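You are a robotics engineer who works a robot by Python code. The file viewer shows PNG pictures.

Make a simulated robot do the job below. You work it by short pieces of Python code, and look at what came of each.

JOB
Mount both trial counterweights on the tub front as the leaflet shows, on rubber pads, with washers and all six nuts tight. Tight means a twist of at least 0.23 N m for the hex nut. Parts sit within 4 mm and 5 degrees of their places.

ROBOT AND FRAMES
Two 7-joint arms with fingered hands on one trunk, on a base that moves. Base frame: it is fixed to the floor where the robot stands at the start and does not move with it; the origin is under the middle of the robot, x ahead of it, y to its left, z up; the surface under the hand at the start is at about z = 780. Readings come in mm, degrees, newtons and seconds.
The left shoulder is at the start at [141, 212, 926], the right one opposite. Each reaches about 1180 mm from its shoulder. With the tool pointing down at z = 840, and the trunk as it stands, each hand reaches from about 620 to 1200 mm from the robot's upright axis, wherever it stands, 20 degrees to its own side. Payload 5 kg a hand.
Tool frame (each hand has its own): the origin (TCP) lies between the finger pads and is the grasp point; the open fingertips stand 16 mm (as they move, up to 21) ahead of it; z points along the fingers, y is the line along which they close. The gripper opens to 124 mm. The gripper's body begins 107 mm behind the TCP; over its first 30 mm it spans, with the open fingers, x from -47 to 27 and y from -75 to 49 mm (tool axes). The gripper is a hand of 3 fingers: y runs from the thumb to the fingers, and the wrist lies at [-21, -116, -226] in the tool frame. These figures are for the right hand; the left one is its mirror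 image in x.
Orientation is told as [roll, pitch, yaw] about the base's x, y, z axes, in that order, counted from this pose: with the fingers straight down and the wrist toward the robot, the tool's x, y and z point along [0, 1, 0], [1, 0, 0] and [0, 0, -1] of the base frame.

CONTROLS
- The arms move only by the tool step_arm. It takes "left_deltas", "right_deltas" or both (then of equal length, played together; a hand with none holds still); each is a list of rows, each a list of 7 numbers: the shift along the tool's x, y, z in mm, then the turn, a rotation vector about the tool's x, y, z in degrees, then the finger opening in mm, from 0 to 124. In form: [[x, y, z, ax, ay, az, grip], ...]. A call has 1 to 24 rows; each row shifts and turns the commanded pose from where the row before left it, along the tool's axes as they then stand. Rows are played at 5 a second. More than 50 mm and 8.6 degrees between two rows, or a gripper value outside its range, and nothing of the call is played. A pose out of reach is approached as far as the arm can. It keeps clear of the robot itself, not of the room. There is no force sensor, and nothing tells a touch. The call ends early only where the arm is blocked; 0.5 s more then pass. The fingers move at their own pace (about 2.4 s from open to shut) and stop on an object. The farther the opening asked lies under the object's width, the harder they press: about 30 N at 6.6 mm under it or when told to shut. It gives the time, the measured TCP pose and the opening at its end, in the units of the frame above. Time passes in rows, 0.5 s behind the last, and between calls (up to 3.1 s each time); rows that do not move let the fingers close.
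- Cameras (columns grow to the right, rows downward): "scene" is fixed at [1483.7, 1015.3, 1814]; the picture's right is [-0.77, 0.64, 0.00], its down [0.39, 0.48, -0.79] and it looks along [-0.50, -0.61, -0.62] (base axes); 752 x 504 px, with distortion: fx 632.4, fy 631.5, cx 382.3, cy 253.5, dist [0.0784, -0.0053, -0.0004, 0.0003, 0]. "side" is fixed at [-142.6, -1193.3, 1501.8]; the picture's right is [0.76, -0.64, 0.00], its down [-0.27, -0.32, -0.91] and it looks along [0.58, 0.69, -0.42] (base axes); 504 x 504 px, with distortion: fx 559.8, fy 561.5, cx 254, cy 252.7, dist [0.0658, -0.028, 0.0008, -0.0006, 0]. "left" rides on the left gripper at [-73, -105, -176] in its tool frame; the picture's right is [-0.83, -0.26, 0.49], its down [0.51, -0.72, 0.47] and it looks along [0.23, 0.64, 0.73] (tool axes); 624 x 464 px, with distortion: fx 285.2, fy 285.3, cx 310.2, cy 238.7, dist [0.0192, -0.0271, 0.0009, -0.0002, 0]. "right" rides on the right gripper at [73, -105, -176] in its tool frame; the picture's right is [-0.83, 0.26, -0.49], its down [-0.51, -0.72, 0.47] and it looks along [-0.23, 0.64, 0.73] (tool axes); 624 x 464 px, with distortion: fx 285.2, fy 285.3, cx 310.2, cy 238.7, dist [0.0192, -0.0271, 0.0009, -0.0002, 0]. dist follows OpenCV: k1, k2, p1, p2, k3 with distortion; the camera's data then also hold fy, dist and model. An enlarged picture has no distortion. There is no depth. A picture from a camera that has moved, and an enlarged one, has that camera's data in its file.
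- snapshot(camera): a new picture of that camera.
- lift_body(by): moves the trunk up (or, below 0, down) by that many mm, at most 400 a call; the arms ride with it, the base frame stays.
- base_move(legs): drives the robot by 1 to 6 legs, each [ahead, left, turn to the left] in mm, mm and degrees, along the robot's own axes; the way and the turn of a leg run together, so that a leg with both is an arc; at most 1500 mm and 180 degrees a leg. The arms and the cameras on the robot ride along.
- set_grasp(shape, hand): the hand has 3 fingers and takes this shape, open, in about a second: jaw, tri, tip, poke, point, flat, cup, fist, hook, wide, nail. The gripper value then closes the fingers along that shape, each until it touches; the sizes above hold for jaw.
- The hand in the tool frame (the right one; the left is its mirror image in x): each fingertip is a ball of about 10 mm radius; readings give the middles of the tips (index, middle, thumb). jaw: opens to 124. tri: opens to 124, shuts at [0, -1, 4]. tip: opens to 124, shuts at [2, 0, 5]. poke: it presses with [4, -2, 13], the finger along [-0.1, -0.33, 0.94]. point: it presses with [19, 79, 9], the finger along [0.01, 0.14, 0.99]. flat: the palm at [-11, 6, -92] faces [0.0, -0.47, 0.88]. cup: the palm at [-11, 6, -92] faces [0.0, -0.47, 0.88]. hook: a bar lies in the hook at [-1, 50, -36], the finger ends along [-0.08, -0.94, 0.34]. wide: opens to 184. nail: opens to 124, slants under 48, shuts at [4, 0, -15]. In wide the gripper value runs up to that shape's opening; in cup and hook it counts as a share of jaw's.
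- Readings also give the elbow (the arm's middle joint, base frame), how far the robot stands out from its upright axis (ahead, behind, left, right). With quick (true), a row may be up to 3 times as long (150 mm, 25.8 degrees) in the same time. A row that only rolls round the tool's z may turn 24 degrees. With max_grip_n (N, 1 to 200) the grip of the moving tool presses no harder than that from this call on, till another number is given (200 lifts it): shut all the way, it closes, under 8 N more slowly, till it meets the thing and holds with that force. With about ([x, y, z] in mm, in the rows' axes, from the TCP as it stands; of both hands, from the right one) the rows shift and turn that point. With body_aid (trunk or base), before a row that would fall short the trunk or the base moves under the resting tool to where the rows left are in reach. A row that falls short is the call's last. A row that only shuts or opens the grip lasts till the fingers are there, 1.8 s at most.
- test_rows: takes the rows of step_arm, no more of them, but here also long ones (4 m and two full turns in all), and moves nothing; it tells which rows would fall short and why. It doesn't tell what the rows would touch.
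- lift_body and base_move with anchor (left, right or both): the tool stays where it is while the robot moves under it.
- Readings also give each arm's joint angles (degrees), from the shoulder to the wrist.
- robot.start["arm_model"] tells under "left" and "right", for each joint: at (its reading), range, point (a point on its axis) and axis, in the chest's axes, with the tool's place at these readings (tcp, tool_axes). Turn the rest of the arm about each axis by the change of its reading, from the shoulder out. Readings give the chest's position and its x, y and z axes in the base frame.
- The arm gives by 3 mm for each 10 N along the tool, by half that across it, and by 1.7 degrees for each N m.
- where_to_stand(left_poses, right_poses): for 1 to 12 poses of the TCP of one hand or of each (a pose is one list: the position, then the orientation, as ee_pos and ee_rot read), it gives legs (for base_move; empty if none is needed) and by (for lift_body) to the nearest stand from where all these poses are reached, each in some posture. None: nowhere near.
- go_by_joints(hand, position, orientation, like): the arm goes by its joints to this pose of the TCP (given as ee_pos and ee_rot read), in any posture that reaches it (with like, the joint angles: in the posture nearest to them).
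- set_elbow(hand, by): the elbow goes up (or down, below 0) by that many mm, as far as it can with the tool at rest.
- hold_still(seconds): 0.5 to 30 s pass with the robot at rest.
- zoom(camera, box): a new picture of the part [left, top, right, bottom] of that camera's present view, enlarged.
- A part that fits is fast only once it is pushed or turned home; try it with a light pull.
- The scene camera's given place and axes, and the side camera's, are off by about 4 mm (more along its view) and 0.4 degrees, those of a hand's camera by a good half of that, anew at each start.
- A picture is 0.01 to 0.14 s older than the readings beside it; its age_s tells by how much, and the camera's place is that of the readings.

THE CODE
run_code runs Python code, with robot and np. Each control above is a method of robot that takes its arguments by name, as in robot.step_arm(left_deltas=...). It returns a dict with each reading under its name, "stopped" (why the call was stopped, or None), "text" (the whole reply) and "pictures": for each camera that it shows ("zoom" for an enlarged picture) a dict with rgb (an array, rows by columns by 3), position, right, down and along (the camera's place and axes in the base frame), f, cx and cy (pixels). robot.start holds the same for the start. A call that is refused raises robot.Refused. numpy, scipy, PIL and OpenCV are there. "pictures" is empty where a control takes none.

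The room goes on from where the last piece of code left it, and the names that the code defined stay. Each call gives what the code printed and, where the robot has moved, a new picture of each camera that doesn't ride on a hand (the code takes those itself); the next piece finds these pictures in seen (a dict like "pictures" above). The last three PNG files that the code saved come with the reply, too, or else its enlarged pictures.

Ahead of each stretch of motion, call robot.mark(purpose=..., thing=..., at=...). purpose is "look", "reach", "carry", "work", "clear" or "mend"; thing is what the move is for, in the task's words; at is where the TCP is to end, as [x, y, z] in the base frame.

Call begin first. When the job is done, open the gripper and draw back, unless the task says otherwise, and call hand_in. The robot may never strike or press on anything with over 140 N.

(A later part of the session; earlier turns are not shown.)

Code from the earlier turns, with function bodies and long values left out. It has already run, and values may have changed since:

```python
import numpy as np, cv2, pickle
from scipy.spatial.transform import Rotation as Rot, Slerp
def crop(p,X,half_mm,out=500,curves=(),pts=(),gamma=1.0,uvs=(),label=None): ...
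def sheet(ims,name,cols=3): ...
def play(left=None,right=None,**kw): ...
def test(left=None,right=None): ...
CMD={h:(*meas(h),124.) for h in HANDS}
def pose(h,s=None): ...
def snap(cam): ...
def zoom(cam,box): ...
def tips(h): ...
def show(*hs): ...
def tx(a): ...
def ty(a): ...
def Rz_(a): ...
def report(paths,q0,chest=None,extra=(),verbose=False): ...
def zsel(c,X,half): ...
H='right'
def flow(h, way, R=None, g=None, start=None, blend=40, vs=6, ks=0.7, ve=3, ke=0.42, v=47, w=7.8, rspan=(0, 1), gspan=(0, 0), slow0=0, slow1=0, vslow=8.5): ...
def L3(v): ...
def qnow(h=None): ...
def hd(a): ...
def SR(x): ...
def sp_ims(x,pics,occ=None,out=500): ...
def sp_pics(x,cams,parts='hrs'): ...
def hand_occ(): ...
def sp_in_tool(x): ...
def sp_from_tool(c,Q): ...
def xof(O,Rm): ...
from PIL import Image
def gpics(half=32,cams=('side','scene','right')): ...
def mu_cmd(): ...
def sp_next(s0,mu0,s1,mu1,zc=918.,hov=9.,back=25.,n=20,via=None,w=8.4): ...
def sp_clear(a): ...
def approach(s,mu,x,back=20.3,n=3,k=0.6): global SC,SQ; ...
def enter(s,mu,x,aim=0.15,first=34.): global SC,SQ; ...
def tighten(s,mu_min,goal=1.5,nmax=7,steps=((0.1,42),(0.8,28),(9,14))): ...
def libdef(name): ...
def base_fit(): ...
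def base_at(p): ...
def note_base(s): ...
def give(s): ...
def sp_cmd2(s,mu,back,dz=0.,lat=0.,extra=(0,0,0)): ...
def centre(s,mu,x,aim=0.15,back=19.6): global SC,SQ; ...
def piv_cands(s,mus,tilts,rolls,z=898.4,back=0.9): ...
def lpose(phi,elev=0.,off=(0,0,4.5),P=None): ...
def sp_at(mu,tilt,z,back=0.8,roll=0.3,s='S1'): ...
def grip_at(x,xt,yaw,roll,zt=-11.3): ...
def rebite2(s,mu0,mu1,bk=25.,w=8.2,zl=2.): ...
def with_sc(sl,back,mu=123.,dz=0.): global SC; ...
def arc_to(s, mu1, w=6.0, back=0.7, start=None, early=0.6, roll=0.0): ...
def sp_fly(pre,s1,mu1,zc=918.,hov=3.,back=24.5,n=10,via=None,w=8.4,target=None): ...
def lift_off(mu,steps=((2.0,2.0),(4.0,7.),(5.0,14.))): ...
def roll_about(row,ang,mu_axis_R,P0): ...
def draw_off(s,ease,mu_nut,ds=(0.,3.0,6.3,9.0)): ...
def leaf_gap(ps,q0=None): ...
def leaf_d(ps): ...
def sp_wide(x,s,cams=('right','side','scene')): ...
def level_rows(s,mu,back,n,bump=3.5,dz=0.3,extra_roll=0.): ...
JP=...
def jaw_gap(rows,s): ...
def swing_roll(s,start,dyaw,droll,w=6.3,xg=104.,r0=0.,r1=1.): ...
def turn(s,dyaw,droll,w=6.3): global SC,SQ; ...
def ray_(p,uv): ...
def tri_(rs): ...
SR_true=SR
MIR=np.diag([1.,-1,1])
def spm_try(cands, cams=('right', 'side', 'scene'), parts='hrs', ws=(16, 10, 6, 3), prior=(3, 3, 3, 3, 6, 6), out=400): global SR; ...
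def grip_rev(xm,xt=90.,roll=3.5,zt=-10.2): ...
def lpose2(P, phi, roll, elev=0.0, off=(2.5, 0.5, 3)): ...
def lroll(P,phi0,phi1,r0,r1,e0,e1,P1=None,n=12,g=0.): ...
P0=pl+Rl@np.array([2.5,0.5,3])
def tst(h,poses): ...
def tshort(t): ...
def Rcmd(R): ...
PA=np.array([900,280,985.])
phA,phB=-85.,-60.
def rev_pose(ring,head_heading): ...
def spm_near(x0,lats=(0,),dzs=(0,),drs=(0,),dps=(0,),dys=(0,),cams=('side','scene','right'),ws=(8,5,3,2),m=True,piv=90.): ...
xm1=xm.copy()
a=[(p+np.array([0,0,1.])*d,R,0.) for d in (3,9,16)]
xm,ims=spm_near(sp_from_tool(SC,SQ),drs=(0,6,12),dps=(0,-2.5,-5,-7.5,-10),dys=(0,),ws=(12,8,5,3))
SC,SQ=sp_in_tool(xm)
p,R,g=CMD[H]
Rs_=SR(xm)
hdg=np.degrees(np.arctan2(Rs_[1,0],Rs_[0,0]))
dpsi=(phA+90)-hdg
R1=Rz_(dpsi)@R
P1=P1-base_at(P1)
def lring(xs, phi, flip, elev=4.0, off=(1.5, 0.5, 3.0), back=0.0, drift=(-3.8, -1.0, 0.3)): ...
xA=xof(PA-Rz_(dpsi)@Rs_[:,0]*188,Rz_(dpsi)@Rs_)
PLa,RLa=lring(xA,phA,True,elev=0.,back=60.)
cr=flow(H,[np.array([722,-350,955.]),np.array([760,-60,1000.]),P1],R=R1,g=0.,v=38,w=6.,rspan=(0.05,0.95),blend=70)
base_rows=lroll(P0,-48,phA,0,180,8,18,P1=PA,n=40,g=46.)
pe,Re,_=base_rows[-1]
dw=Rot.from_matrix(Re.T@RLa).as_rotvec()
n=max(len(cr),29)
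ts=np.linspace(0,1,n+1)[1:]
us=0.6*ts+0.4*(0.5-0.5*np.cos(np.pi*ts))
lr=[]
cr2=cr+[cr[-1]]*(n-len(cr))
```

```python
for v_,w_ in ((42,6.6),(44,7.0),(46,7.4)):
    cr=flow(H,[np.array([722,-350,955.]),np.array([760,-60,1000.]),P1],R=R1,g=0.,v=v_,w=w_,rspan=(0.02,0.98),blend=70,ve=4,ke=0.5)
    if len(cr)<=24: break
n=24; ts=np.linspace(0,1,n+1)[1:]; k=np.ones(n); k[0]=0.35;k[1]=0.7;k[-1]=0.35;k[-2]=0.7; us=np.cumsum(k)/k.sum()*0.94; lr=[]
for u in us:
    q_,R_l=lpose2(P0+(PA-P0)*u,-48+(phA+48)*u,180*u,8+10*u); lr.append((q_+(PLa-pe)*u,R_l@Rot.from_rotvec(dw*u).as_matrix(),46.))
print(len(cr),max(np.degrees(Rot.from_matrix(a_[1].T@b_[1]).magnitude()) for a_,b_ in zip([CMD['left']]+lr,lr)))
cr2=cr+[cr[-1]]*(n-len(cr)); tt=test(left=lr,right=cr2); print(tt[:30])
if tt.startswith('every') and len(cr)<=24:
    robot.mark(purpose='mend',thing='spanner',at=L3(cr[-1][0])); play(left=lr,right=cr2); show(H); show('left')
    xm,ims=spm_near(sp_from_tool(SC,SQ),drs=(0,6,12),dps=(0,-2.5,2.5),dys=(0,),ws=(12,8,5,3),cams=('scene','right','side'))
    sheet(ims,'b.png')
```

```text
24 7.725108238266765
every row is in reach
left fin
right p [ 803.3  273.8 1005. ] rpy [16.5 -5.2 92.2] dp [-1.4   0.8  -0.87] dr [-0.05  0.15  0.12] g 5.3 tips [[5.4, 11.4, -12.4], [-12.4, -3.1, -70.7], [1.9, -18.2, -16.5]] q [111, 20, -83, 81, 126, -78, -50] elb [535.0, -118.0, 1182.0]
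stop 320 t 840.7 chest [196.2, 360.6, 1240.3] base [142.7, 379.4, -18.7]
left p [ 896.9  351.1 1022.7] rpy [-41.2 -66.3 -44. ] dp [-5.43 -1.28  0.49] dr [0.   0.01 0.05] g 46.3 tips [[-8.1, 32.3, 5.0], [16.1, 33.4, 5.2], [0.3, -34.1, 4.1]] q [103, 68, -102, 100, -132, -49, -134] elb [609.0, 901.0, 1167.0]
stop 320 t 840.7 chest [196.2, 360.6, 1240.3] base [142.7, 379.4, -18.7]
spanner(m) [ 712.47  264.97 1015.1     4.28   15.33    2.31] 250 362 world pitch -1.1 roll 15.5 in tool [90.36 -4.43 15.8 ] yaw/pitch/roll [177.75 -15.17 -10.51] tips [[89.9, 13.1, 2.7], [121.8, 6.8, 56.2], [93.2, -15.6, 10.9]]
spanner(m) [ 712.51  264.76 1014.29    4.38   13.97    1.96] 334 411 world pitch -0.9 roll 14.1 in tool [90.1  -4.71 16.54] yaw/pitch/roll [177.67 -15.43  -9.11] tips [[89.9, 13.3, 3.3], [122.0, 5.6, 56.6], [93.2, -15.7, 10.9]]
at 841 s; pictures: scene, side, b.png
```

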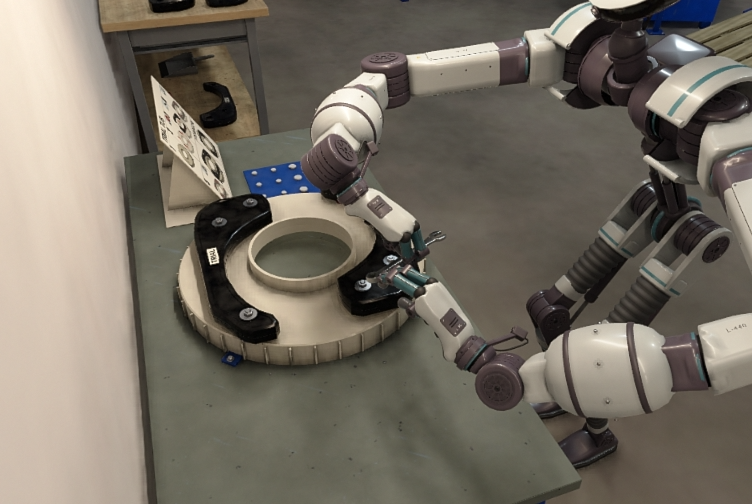

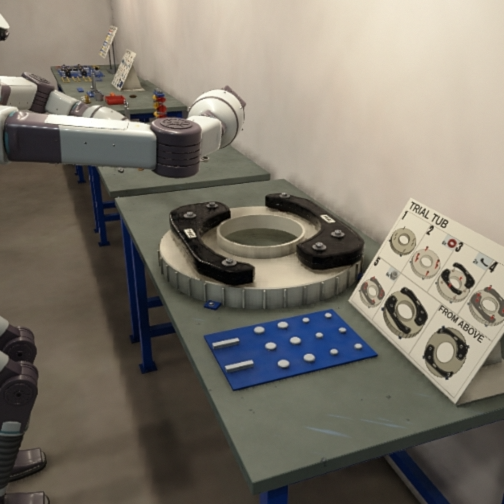

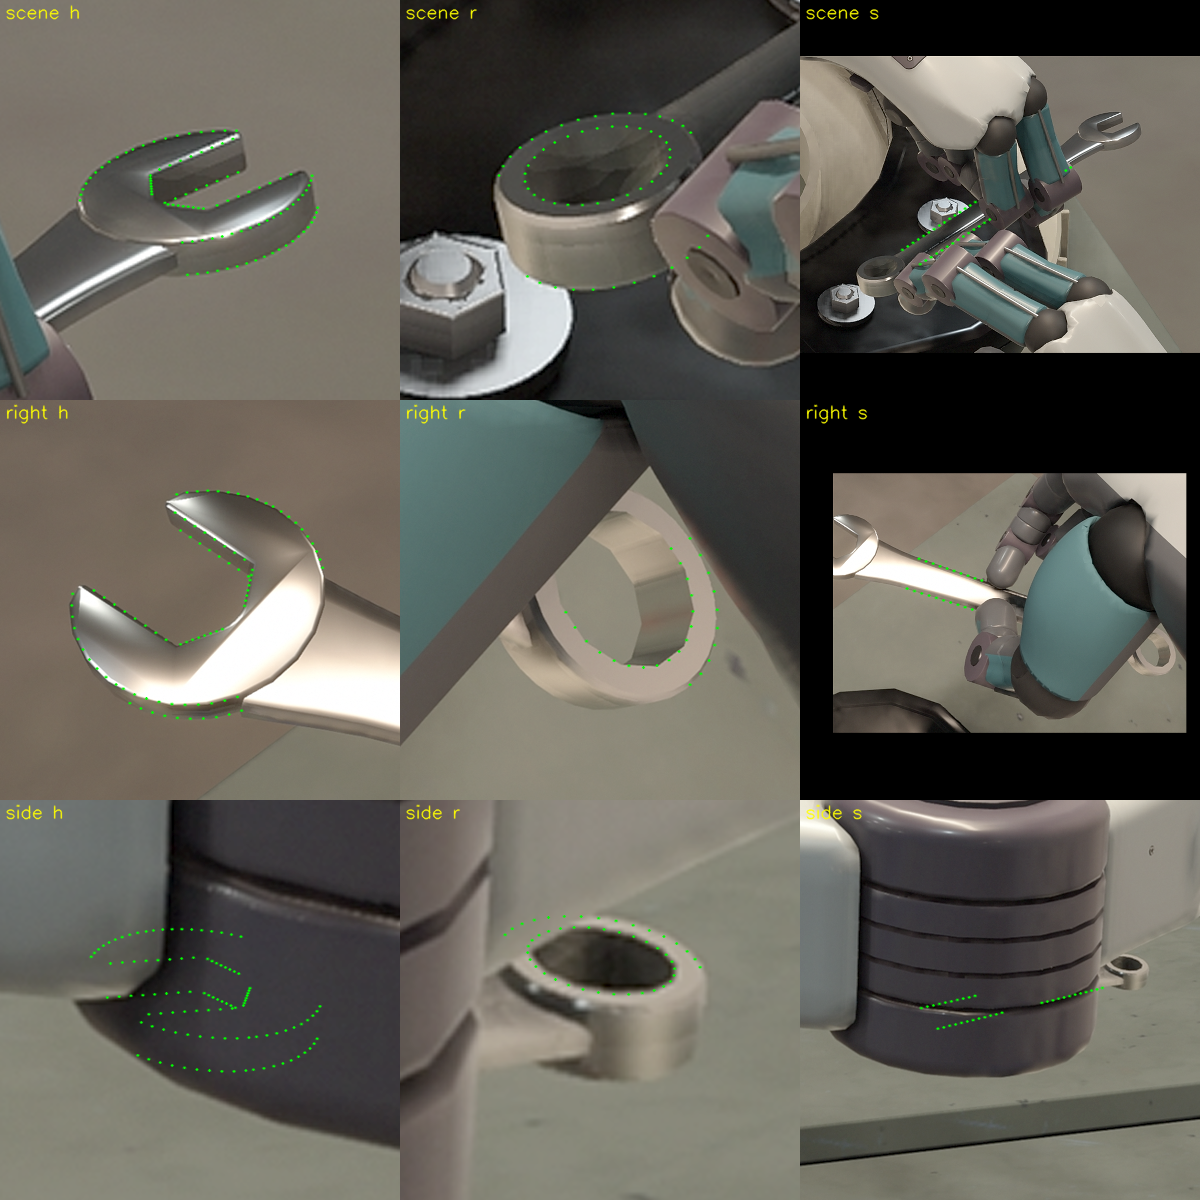

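```python
PL,RL=lring(xm,phA,True,elev=2.,off=(1.5,0.,3.),drift=(-5.2,-1.2,0.3))
b=flow('left',[PL-35*RL[:,2],PL],R=RL,g=46.,rspan=(0,0.55)); print(len(b),test(left=b)[:22],report({'left':b,H:[CMD[H]]*len(b)},{h:qnow(h) for h in ('left','right')}))
robot.mark(purpose='mend',thing='spanner',at=L3(PL)); play(left=b); show('left'); show(H)
xm,ims=spm_near(xm,drs=(0,-4,4),dps=(0,-1.5),ws=(8,5,3),cams=('scene','right','side'))
RING=xm[:3]+SR(xm)[:,0]*188; Pl,Rl=pose('left'); print('ring in left tool',((RING-Pl)@Rl).round(1),(Rl.T@SR(xm)).round(2))
o=[]
for c in ('scene','side','left','right'):
    p=zsel(c,RING,60); o.append(crop(p,RING,50,out=400,gamma=0.7,label=c))
sheet(o+ims[:1]+ims[3:4],'b.png')
```

```text
7 every row is in reach
  | left margin 26 (j7) room 123 dq 4.7 err 0.0 end [101, 60, -100, 95, -135, -52, -146] | right margin 36 (j6) room 211 dq 0.2 err 0.0 end [111, 20, -83, 80, 126, -78, -50] | gap 43
left p [ 898.2  281.7 1012.4] rpy [ -3.2 -73.8 -82. ] dp [-5.19 -1.72  0.4 ] dr [ 0.05  0.13 -0.01] g 46.3 tips [[-8.1, 32.3, 5.0], [16.1, 33.4, 5.2], [0.3, -34.1, 4.1]] q [101, 60, -100, 96, -135, -52, -147] elb [650.0, 849.0, 1148.0]
stop 321 t 842.5 chest [196.2, 360.5, 1240.2] base [142.7, 379.4, -18.7]
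right p [ 803.2  273.6 1005.1] rpy [16.5 -5.3 92.1] dp [-1.5   0.67 -0.75] dr [-0.    0.14  0.12] g 5.3 tips [[5.4, 11.4, -12.4], [-12.4, -3.1, -70.7], [1.9, -18.2, -16.5]] q [111, 20, -83, 81, 126, -78, -50] elb [537.0, -119.0, 1182.0]
stop 321 t 842.5 chest [196.2, 360.5, 1240.2] base [142.7, 379.4, -18.7]
spanner(m) [ 712.44  264.62 1014.27    4.39   13.67    1.85] 326 392 world pitch -0.8 roll 13.8 in tool [90.04 -4.74 16.65] yaw/pitch/roll [177.66 -15.51  -8.75] tips [[89.9, 13.3, 3.4], [122.0, 5.2, 56.6], [93.2, -15.7, 10.8]]
spanner(m) [ 712.46  264.59 1014.36    4.41   13.91    1.91] 320 395 world pitch -0.8 roll 14.0 in tool [90.05 -4.77 16.55] yaw/pitch/roll [177.64 -15.47  -9.  ] tips [[89.9, 13.3, 3.3], [122.0, 5.4, 56.6], [93.2, -15.7, 10.8]]
ring in left tool [1.5 0.  2.6] [[ 1.    0.01 -0.  ]
 [ 0.   -0.04  1.  ]
 [ 0.01 -1.   -0.04]]
at 842 s; pictures: scene, side, b.png
```

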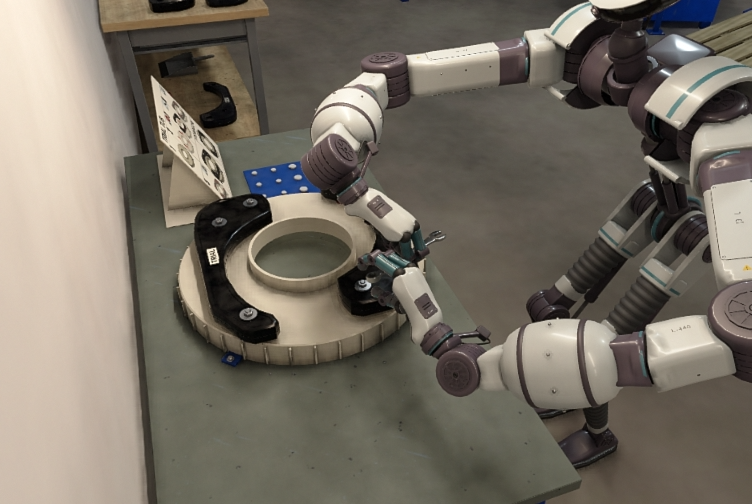

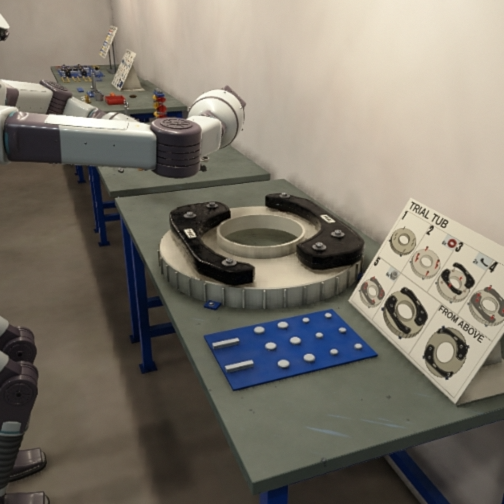

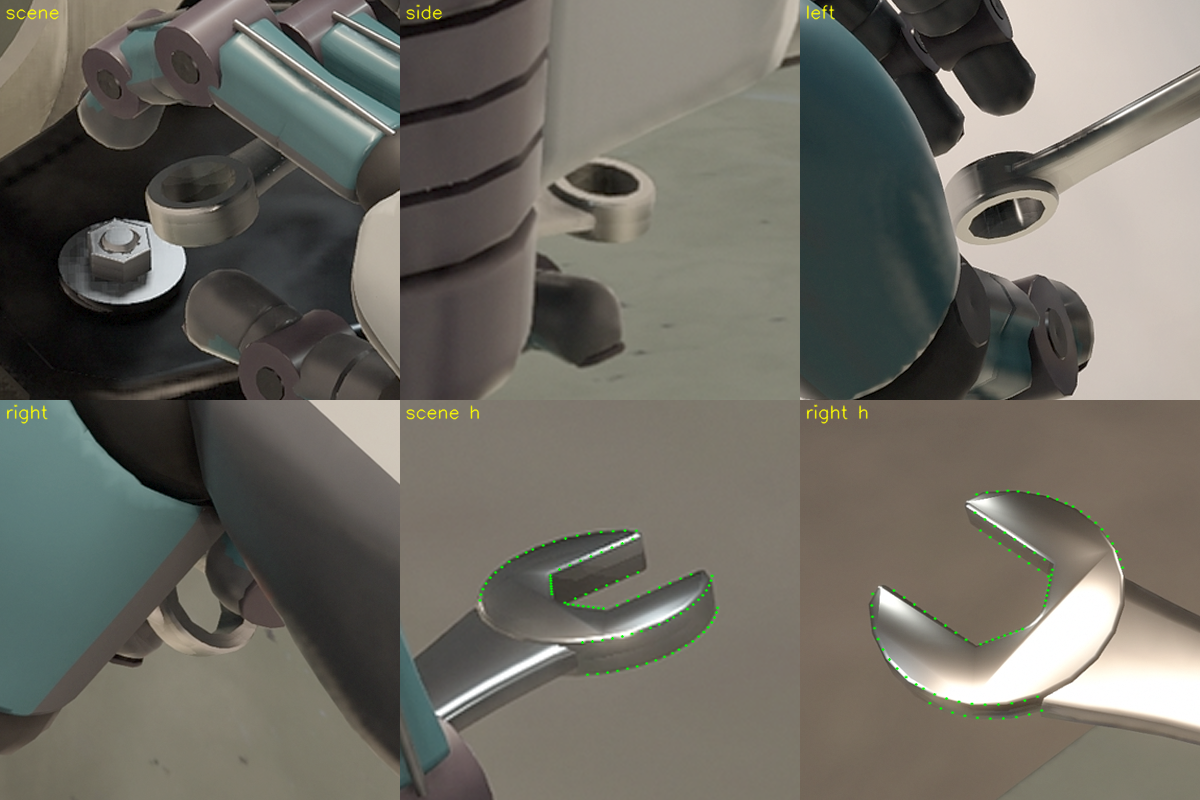

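```python
p,R,g=CMD['left']; p2=p-1.2*R[:,0]
robot.mark(purpose='mend',thing='spanner',at=L3(p2)); play(left=[(p2,R,46.),(p2,R,0.)],max_grip_n=26); show('left'); show(H)
xm,ims=spm_near(xm,drs=(0,-5,5),dps=(0,-1.5,1.5),ws=(8,5,3),cams=('scene','right'))
RING=xm[:3]+SR(xm)[:,0]*188; Pl,Rl=pose('left'); print('ring in left tool',((RING-Pl)@Rl).round(1),(Rl.T@SR(xm)).round(2))
print('left tips about the ring',((tips('left')-RING)@SR(xm)).round(1))
o=[]
for c in ('scene','side','left'):
    p=zsel(c,RING,45); o.append(crop(p,RING,36,out=400,gamma=0.7,label=c))
sheet(o+ims[:1]+ims[3:4]+gpics(cams=('right',)),'b.png')
```

```text
left p [ 897.2  281.8 1012.4] rpy [ -3.1 -73.8 -82. ] dp [-4.97 -1.54  0.44] dr [ 0.06  0.12 -0.  ] g 4.1 tips [[-8.1, 10.1, 6.0], [15.7, 10.1, 4.7], [-0.1, -15.7, 3.9]] q [101, 60, -100, 96, -135, -52, -147] elb [648.0, 850.0, 1146.0]
stop 322 t 844.7 chest [196.2, 360.6, 1240.2] base [142.7, 379.4, -18.7]
right p [ 803.1  273.7 1004.7] rpy [16.6 -5.3 92.1] dp [-1.64  0.76 -1.1 ] dr [0.02 0.22 0.12] g 5.3 tips [[5.4, 11.4, -12.4], [-12.4, -3.1, -70.7], [2.8, -17.5, -16.2]] q [111, 20, -83, 81, 126, -78, -50] elb [539.0, -118.0, 1184.0]
stop 322 t 844.7 chest [196.2, 360.6, 1240.2] base [142.7, 379.4, -18.7]
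spanner(m) [ 712.15  264.83 1017.01    3.93   13.99    3.6 ] 243 298 world pitch -2.6 roll 14.2 in tool [91.03 -4.34 13.87] yaw/pitch/roll [178.08 -13.8   -9.06] tips [[89.9, 13.5, 3.0], [120.6, 6.2, 57.2], [92.4, -14.7, 10.5]]
spanner(m) [ 712.14  264.83 1017.02    3.84   13.93    3.64] 252 292 world pitch -2.7 roll 14.1 in tool [91.05 -4.34 13.86] yaw/pitch/roll [178.18 -13.75  -9.  ] tips [[89.9, 13.6, 3.1], [120.6, 6.3, 57.2], [92.4, -14.6, 10.6]]
ring in left tool [ 2.  -3.   4.5] [[ 1.    0.02  0.03]
 [-0.03 -0.03  1.  ]
 [ 0.02 -1.   -0.03]]
left tips about the ring [[-10.4  -2.2  12.8]
 [ 13.4  -0.4  13.4]
 [ -1.8   1.  -12.7]]
at 845 s; pictures: scene, side, b.png
```

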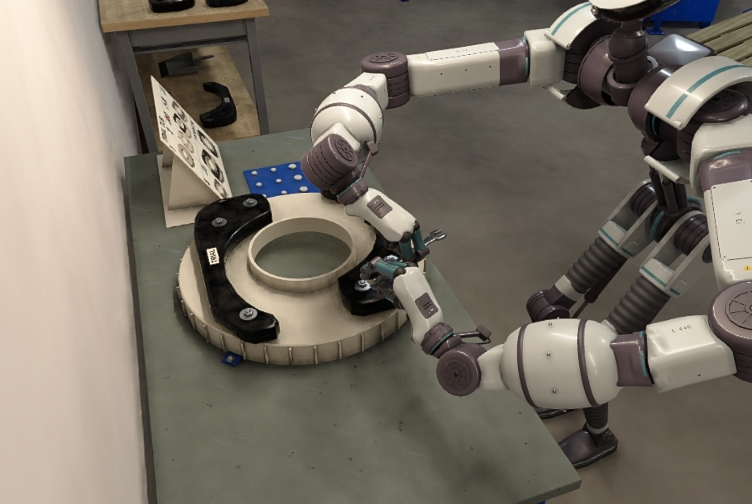

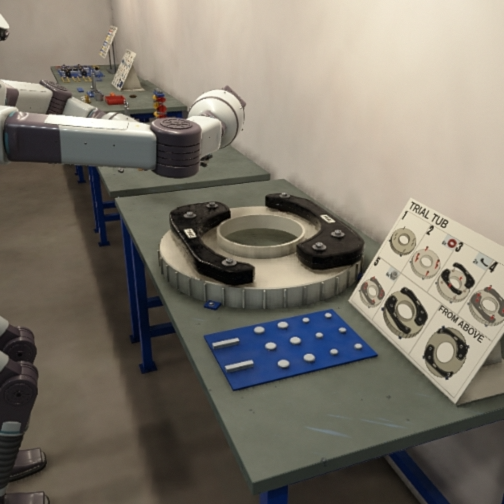

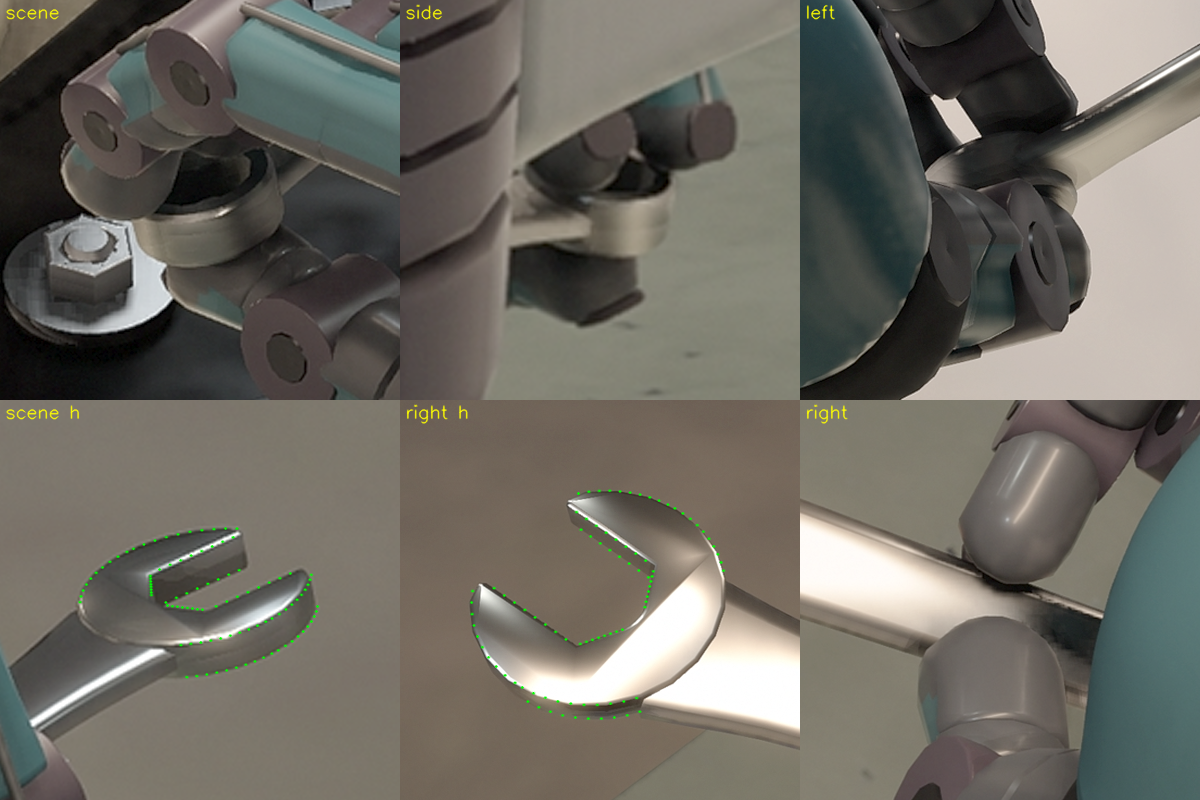

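```python
p,R,g=CMD[H]
robot.mark(purpose='mend',thing='spanner',at=L3(p)); play(right=[(p,R,26.)]); show(H); show('left')
xm,ims=spm_near(xm,drs=(0,-6,6),dps=(0,-3,-6,-9,-12),ws=(12,8,5,3),cams=('scene','right'),piv=188.)
RING=xm[:3]+SR(xm)[:,0]*188; Pl,Rl=pose('left'); print('ring in left tool',((RING-Pl)@Rl).round(1),(Rl.T@SR(xm)).round(2))
print('left tips about the ring',((tips('left')-RING)@SR(xm)).round(1))
o=[]
for c in ('scene','side','left'):
    p=zsel(c,RING,45); o.append(crop(p,RING,36,out=400,gamma=0.7,label=c))
sheet(o+ims[:1]+ims[3:4]+gpics(cams=('right',)),'b.png')
```

```text
right p [ 803.3  273.7 1005.3] rpy [16.5 -5.3 92.1] dp [-1.41  0.76 -0.51] dr [-0.01  0.15  0.08] g 26.8 tips [[5.8, 22.1, -13.7], [-12.0, -4.5, -58.0], [3.0, -24.9, -15.8]] q [111, 20, -83, 81, 126, -78, -50] elb [539.0, -120.0, 1186.0]
stop 323 t 846.0 chest [196.2, 360.6, 1240.2] base [142.7, 379.4, -18.7]
left p [ 897.1  281.9 1011.9] rpy [ -2.6 -73.8 -82.5] dp [-5.12 -1.41 -0.04] dr [ 0.07 -0.02  0.03] g 0.0 tips [[-6.2, 4.7, 3.4], [14.6, -0.6, 0.4], [5.0, -1.3, -0.2]] q [101, 60, -100, 96, -135, -52, -147] elb [648.0, 850.0, 1146.0]
stop 323 t 846.0 chest [196.2, 360.6, 1240.2] base [142.7, 379.4, -18.7]
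spanner(m) [712.51 275.12 978.48   2.26  15.22  -8.29] 59 101 world pitch 8.8 roll 14.8 in tool [79.21  2.24 51.86] yaw/pitch/roll [-179.79  -25.37  -10.63] tips [[94.4, 24.5, 24.0], [129.5, 3.8, 60.4], [97.9, -21.7, 32.6]]
spanner(m) [712.46 275.27 978.34   2.21  15.62  -8.3 ] 62 99 world pitch 8.8 roll 15.2 in tool [79.2   2.38 52.01] yaw/pitch/roll [-179.7   -25.39  -11.08] tips [[94.4, 24.7, 24.0], [129.6, 4.3, 60.5], [98.0, -21.4, 32.8]]
ring in left tool [ 0.9 -3.7  4.6] [[ 0.98  0.02 -0.18]
 [ 0.18 -0.02  0.98]
 [ 0.02 -1.   -0.02]]
left tips about the ring [[-5.5  0.9  9.6]
 [13.9  4.5  0.7]
 [ 4.3  4.9  1.7]]
at 846 s; pictures: scene, side, b.png
```

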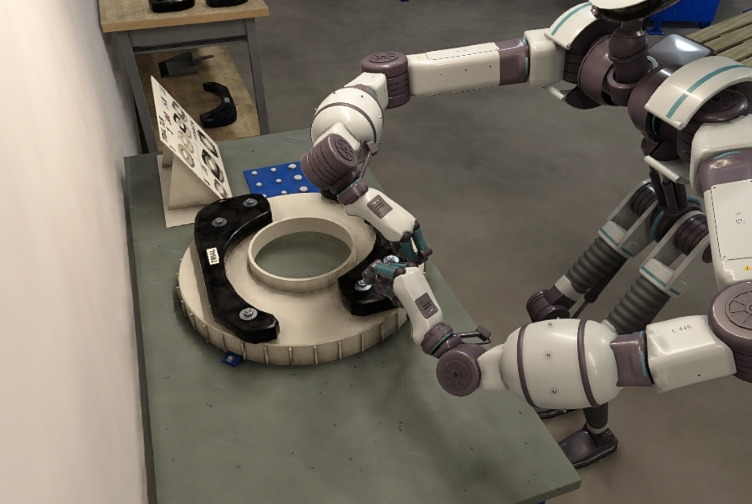

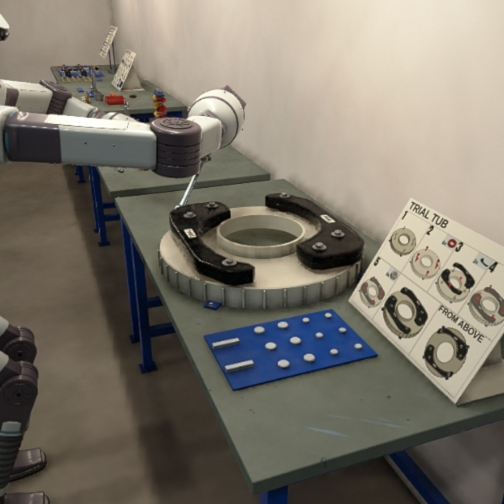

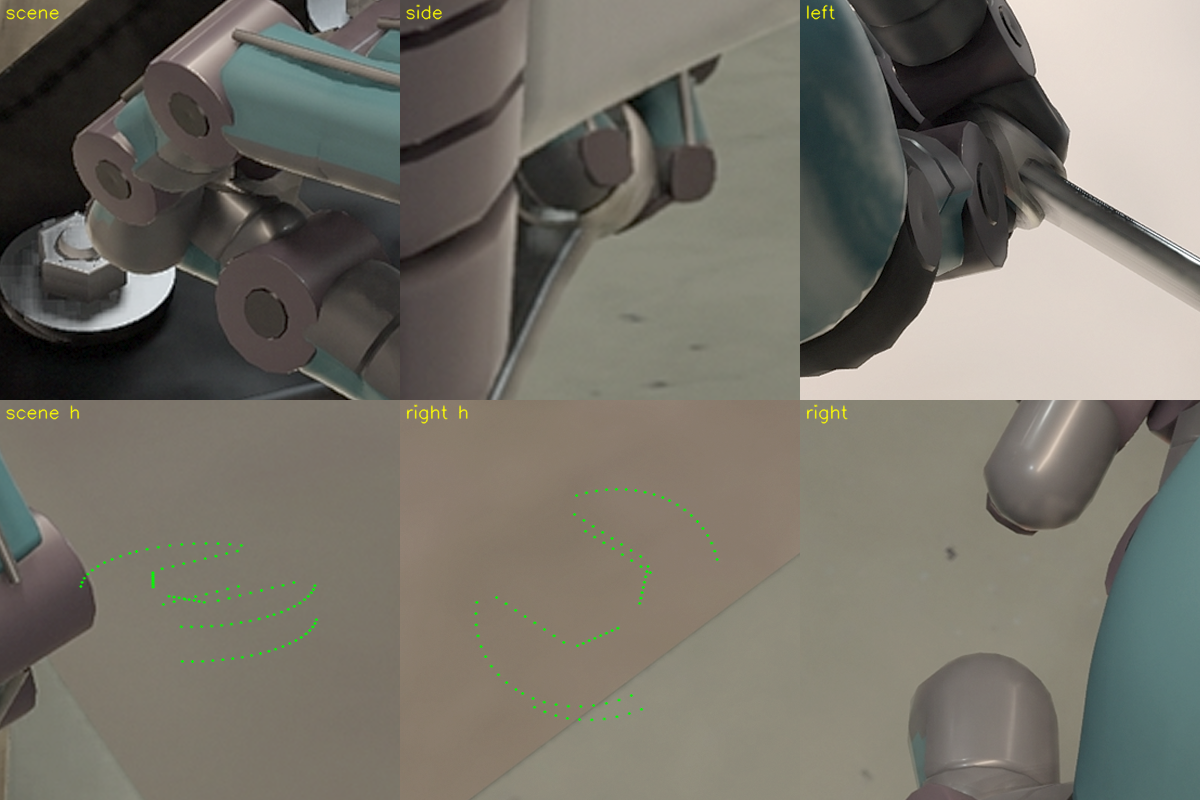

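```python
pl_=snap('left'); pr_=snap('right'); Image.fromarray(pl_['rgb']).save('a.png'); 
z1=zoom('side',[160,140,240,220]); Image.fromarray(z1['rgb']).save('b.png'); Image.fromarray(pr_['rgb']).save('c.png')
```

```text
at 846 s; pictures: a.png, b.png, c.png
```

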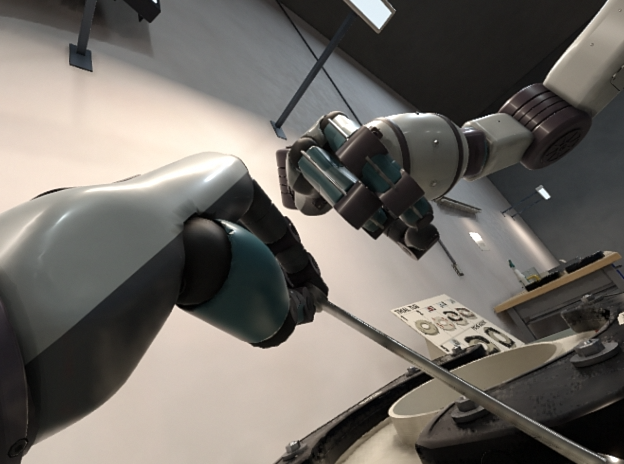

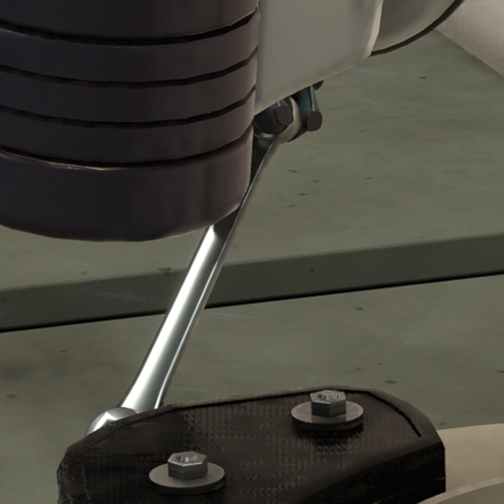

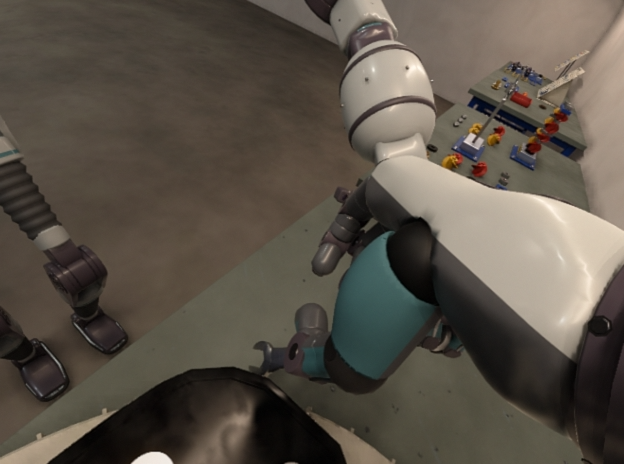

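```python
xH=np.array([712.14,264.83,1017.02,3.84,13.93,3.64]); Pl,Rl=pose('left'); RG=Pl+Rl@np.array([-1,-3,3.])
c=[]
for dp in (45,49,53,57):
    for dy in (0,-5,5):
        Rq=SR(xH)@ty(-dp)@Rz_(dy); c.append(xof(RG-Rq[:,0]*188,Rq))
print(np.array(c[4]).round(1))
def overlay(xs,cams,m=True):
    global SR
    if m: SR=lambda x: SR_true(x)@MIR
    try:
        pics=sp_pics(xs,cams,'hrs'); return sp_ims(xs,pics,hand_occ(),400)
    finally: SR=SR_true
sheet(overlay(c[3],('side','right','left','scene')),'b.png')
```

```text
[763.9 320.7 881.1  -7.6  13.7 -45.9]
at 846 s; pictures: b.png
```

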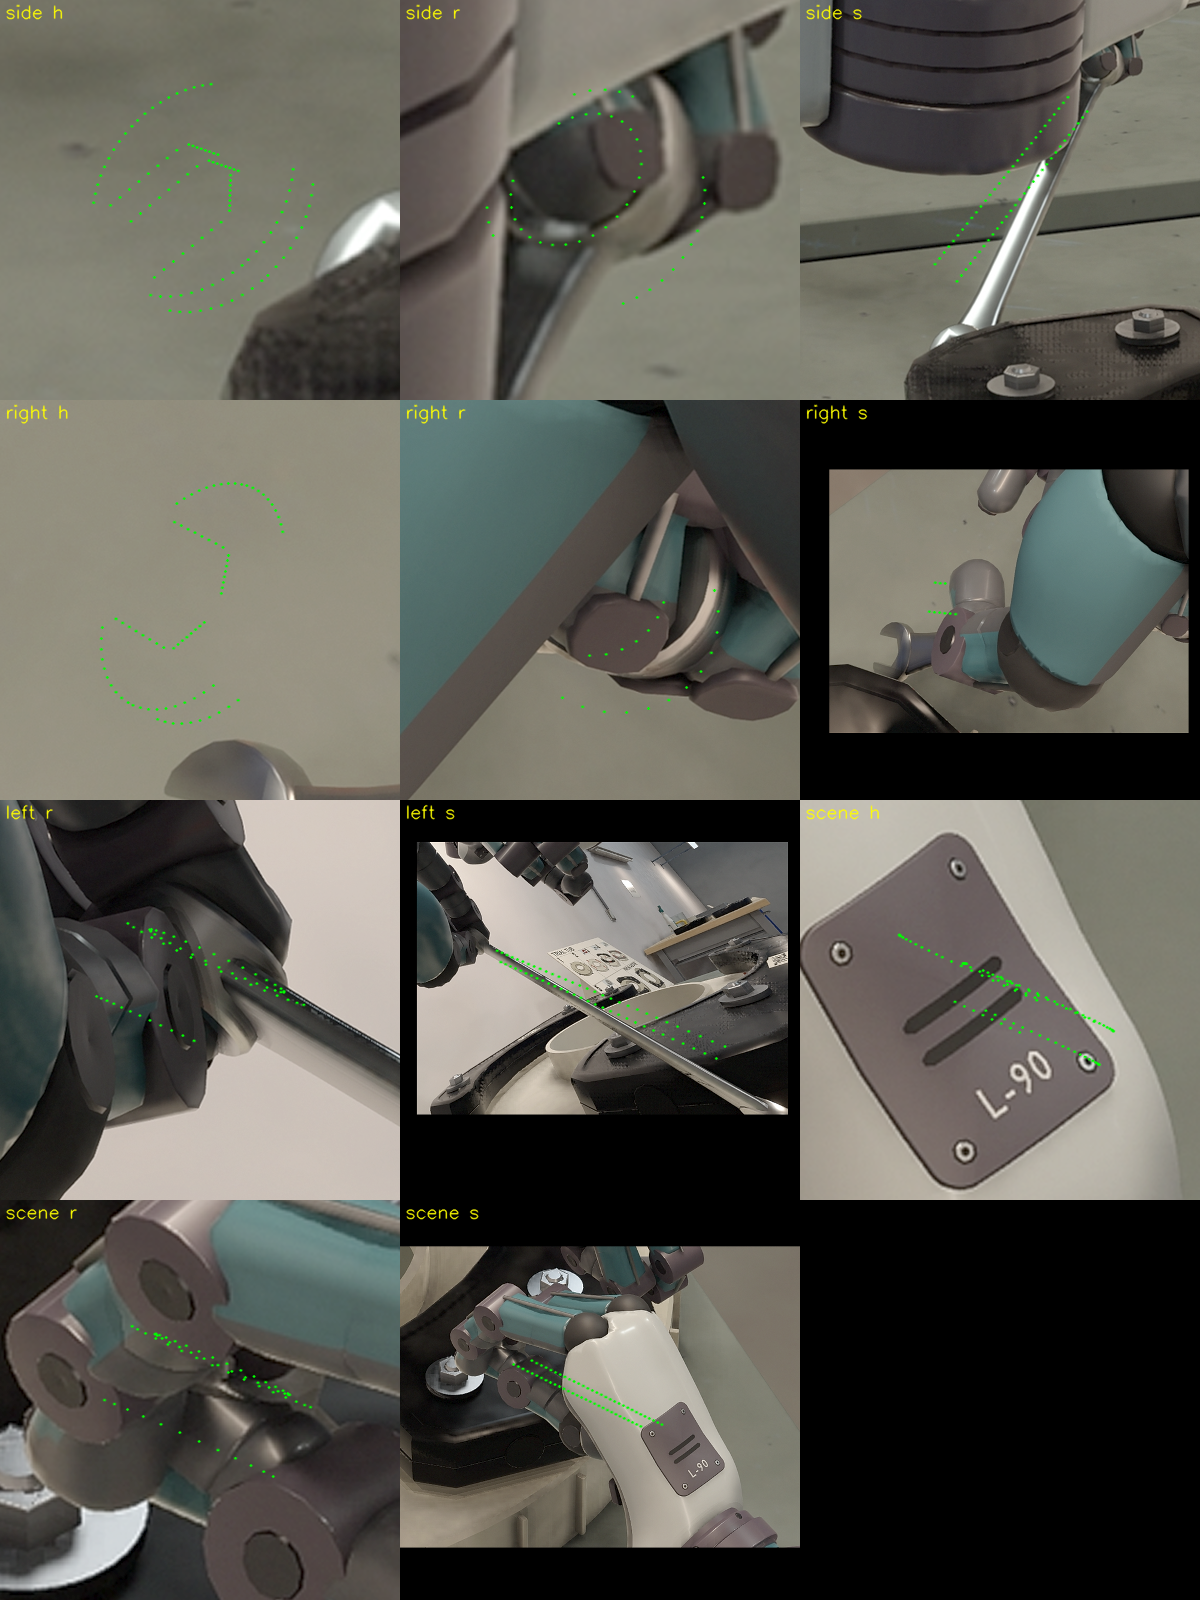

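```python
def ray_d(p,uv):
    import cv2
    K=np.array([[p['f'],0,p['cx']],[0,p.get('fy',p['f']),p['cy']],[0,0,1.]]); d=p.get('dist')
    if d is not None:
        u=cv2.undistortPoints(np.array([[uv]],float),K,np.array(d,float))[0,0]
    else: u=((uv[0]-p['cx'])/p['f'],(uv[1]-p['cy'])/p['f'])
    v=np.array(p['along'])+np.array(p['right'])*u[0]+np.array(p['down'])*u[1]; return np.array(p['position']),v/np.linalg.norm(v)
Hd,e=tri_([ray_d(z1,(110,438)),ray_d(pr_,(268,358))]); RG=Pl+Rl@np.array([-1,0,2.]); print(Hd,e,np.linalg.norm(Hd-RG))
ex=(RG-Hd)/np.linalg.norm(RG-Hd); ey=SR(xH)[:,1]-ex*(SR(xH)[:,1]@ex); ey/=np.linalg.norm(ey); Rq=np.c_[ex,ey,np.cross(ex,ey)]
c=[xof(RG-ex*188+d_,Rq@tx(dr)) for dr in (0,-10,10,-20,20) for d_ in ([0,0,0],)]
xm,ims=spm_try(c,cams=('side','right','left'),ws=(14,9,5,3),prior=(4,4,4,3,6,8))
xm,ims=spm_try([xm],cams=('side','right','left'),ws=(6,4,2.5),prior=(4,4,4,3,6,8)); sheet(ims,'b.png')
RING=xm[:3]+SR(xm)[:,0]*188; print('ring in left tool',((RING-Pl)@Rl).round(1),(Rl.T@SR(xm)).round(2)); print('left tips about the ring',((tips('left')-RING)@SR(xm)).round(1)); print(SR(xm).round(2))
```

```text
[785.08 285.21 854.1 ] [7.5, 7.5] 192.67786638888595
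spanner(m) [785.23 282.09 858.89  -2.5   -3.3  -54.11] 185 289 world pitch 54.2 roll -0.8 in tool [-24.71  -4.5  145.64] yaw/pitch/roll [173.94 -70.71  22.42] tips [[141.3, 10.7, 83.4], [188.0, -17.0, 77.4], [142.6, -35.7, 75.2]]
spanner(m) [785.54 281.97 858.8   -2.68  -3.84 -54.19] 188 282 world pitch 54.3 roll -1.1 in tool [-25.01  -4.64 145.63] yaw/pitch/roll [173.71 -70.79  23.77] tips [[141.3, 10.0, 83.5], [188.0, -17.7, 77.2], [142.5, -36.3, 74.9]]
ring in left tool [-2.1  0.4  3. ] [[ 0.57  0.14 -0.81]
 [ 0.81 -0.29  0.51]
 [-0.16 -0.95 -0.28]]
left tips about the ring [[  1.1  -2.2   5.4]
 [  9.2   5.2 -13.3]
 [  3.2   4.6  -5.7]]
[[ 0.58  0.06 -0.81]
 [-0.02  1.    0.06]
 [ 0.81 -0.02  0.58]]
at 846 s; pictures: b.png
```

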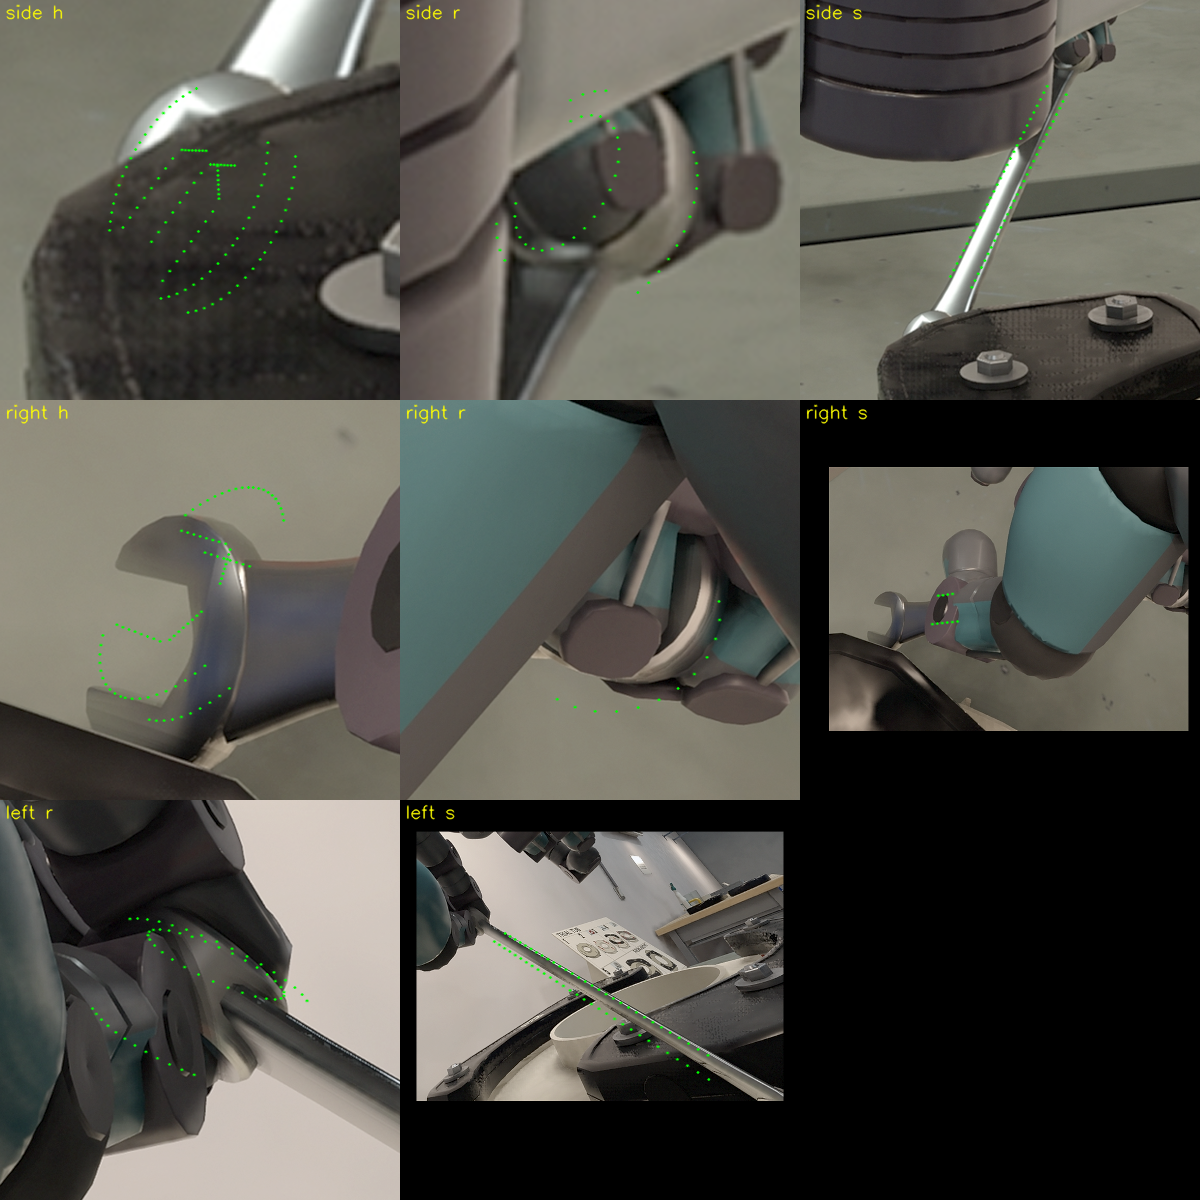

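```python
def slerp_rows(h,P1,R1,n,start=None,g=0.):
    p,R,_=start or CMD[h]; w_=Rot.from_matrix(R1@R.T).as_rotvec()
    return [(p+(np.array(P1)-p)*u,Rot.from_rotvec(u*w_).as_matrix()@R,g) for u in np.linspace(0,1,n+1)[1:]]
def std(psi): return np.c_[hd(psi+90),hd(psi),[0,0,-1.]]
pl,Rl,_=CMD['left']; m_t=np.array([0.81,-0.51,0.28]); h_t=np.array([-0.57,-0.81,0.16]); f_t=np.cross(h_t,m_t); print(f_t)
for psi in (-85,-60,-30,0):
    a=slerp_rows('left',[950,380,1020],std(psi),10)
    Rf=std(psi); ax=Rf@h_t; Rf2=Rot.from_rotvec(np.radians(48)*ax/np.linalg.norm(ax)).as_matrix()@Rf
    if (Rf2@m_t)[2]<0: Rf2=Rot.from_rotvec(-np.radians(48)*ax/np.linalg.norm(ax)).as_matrix()@Rf
    b=slerp_rows('left',[950,420,830],Rf2,8,start=a[-1])
    print('L',psi,(Rf2@m_t).round(2),Rf2[:,2].round(2),tshort(test(left=a+b)))
for up in (0,20,35):
  for dphi in (0,-25):
    Rr=Rz_(dphi)@Rot.from_rotvec(np.radians(-up)*Rl[:,0]).as_matrix()
    if (Rr@Rl)[2,2]<Rl[2,2]-1e-6: Rr=Rz_(dphi)@Rot.from_rotvec(np.radians(up)*Rl[:,0]).as_matrix()
    a=slerp_rows('left',[900,330,1090],Rr@Rl,6); Rs_=Rr@SR(xm); G=np.array([900,330,1090.])-98*Rs_[:,0]
    for sg in (1,-1):
        z=Rs_[:,1]; y=sg*Rs_[:,2]; Rh=np.c_[np.cross(y,z),y,z]
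        b=slerp_rows(H,G-90*z,Rh,12,g=40.); b+=slerp_rows(H,G,Rh,3,start=b[-1],g=40.)
        print('R',up,dphi,sg,z.round(2),'left',tshort(test(left=a)),'| right',tshort(test(right=b)),report({H:b},{H:qnow(H)})[-50:])
```

```text
[-0.15  0.29  0.95]
L -85 [0.6  0.61 0.51] [ 0.53  0.51 -0.68] row 7, 8, 9, 10, 18 (row 7: joint 3, 5 at its end (1 is at the shoulder); short by 9.0 mm 
L -60 [0.29 0.81 0.51] [ 0.26  0.69 -0.68] row 7, 8, 9, 10, 12, 17, 18 (row 7: joint 3, 5 at its end (1 is at the shoulder); short by
L -30 [-0.16  0.84  0.51] [-0.12  0.73 -0.68] row 16, 17, 18 (row 16: the arm would meet the other arm; short by 18.0 mm and 4.0 degrees
L 0 [-0.55  0.65  0.51] [-0.46  0.57 -0.68] OK
R 0 0 1 [ 0.06  1.   -0.02] left OK | right OK q 8.3 err 0.0 end [80, 7, -49, 59, 151, -99, -141]
R 0 0 -1 [ 0.06  1.   -0.02] left OK | right OK  10.5 err 0.0 end [120, 33, -113, 107, 152, 1, 53]
R 0 -25 1 [ 0.47  0.88 -0.02] left OK | right OK  9.1 err 0.0 end [69, 14, -45, 82, 144, -68, -143]
R 0 -25 -1 [ 0.47  0.88 -0.02] left OK | right OK 23.5 err 0.0 end [143, 10, -142, 118, 161, 46, 82]
R 20 0 1 [ 0.06  0.93 -0.36] left OK | right OK  7.2 err 0.0 end [88, 13, -56, 64, 144, -96, -134]
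R 20 0 -1 [ 0.06  0.93 -0.36] left OK | right OK  16.5 err 0.0 end [147, 20, -140, 110, 126, 7, 88]
R 20 -25 1 [ 0.45  0.82 -0.36] left OK | right OK  7.3 err 0.0 end [79, 23, -53, 89, 136, -63, -126]
R 20 -25 -1 [ 0.45  0.82 -0.36] left OK | right OK 7.5 err 12.0 end [150, 12, -145, 117, 161, 29, 75]
R 35 0 1 [ 0.07  0.81 -0.58] left OK | right OK  6.4 err 0.0 end [94, 15, -60, 67, 138, -96, -127]
R 35 0 -1 [ 0.07  0.81 -0.58] left OK | right OK 0.4 err 0.0 end [138, 30, -121, 111, 70, -25, 129]
R 35 -25 1 [ 0.4   0.71 -0.58] left OK | right OK  5.9 err 0.0 end [88, 26, -60, 91, 130, -63, -112]
R 35 -25 -1 [ 0.4   0.71 -0.58] left OK | right OK 9.9 err 0.0 end [122, 29, -101, 121, 46, -62, 162]
at 846 s; pictures: scene, side
```

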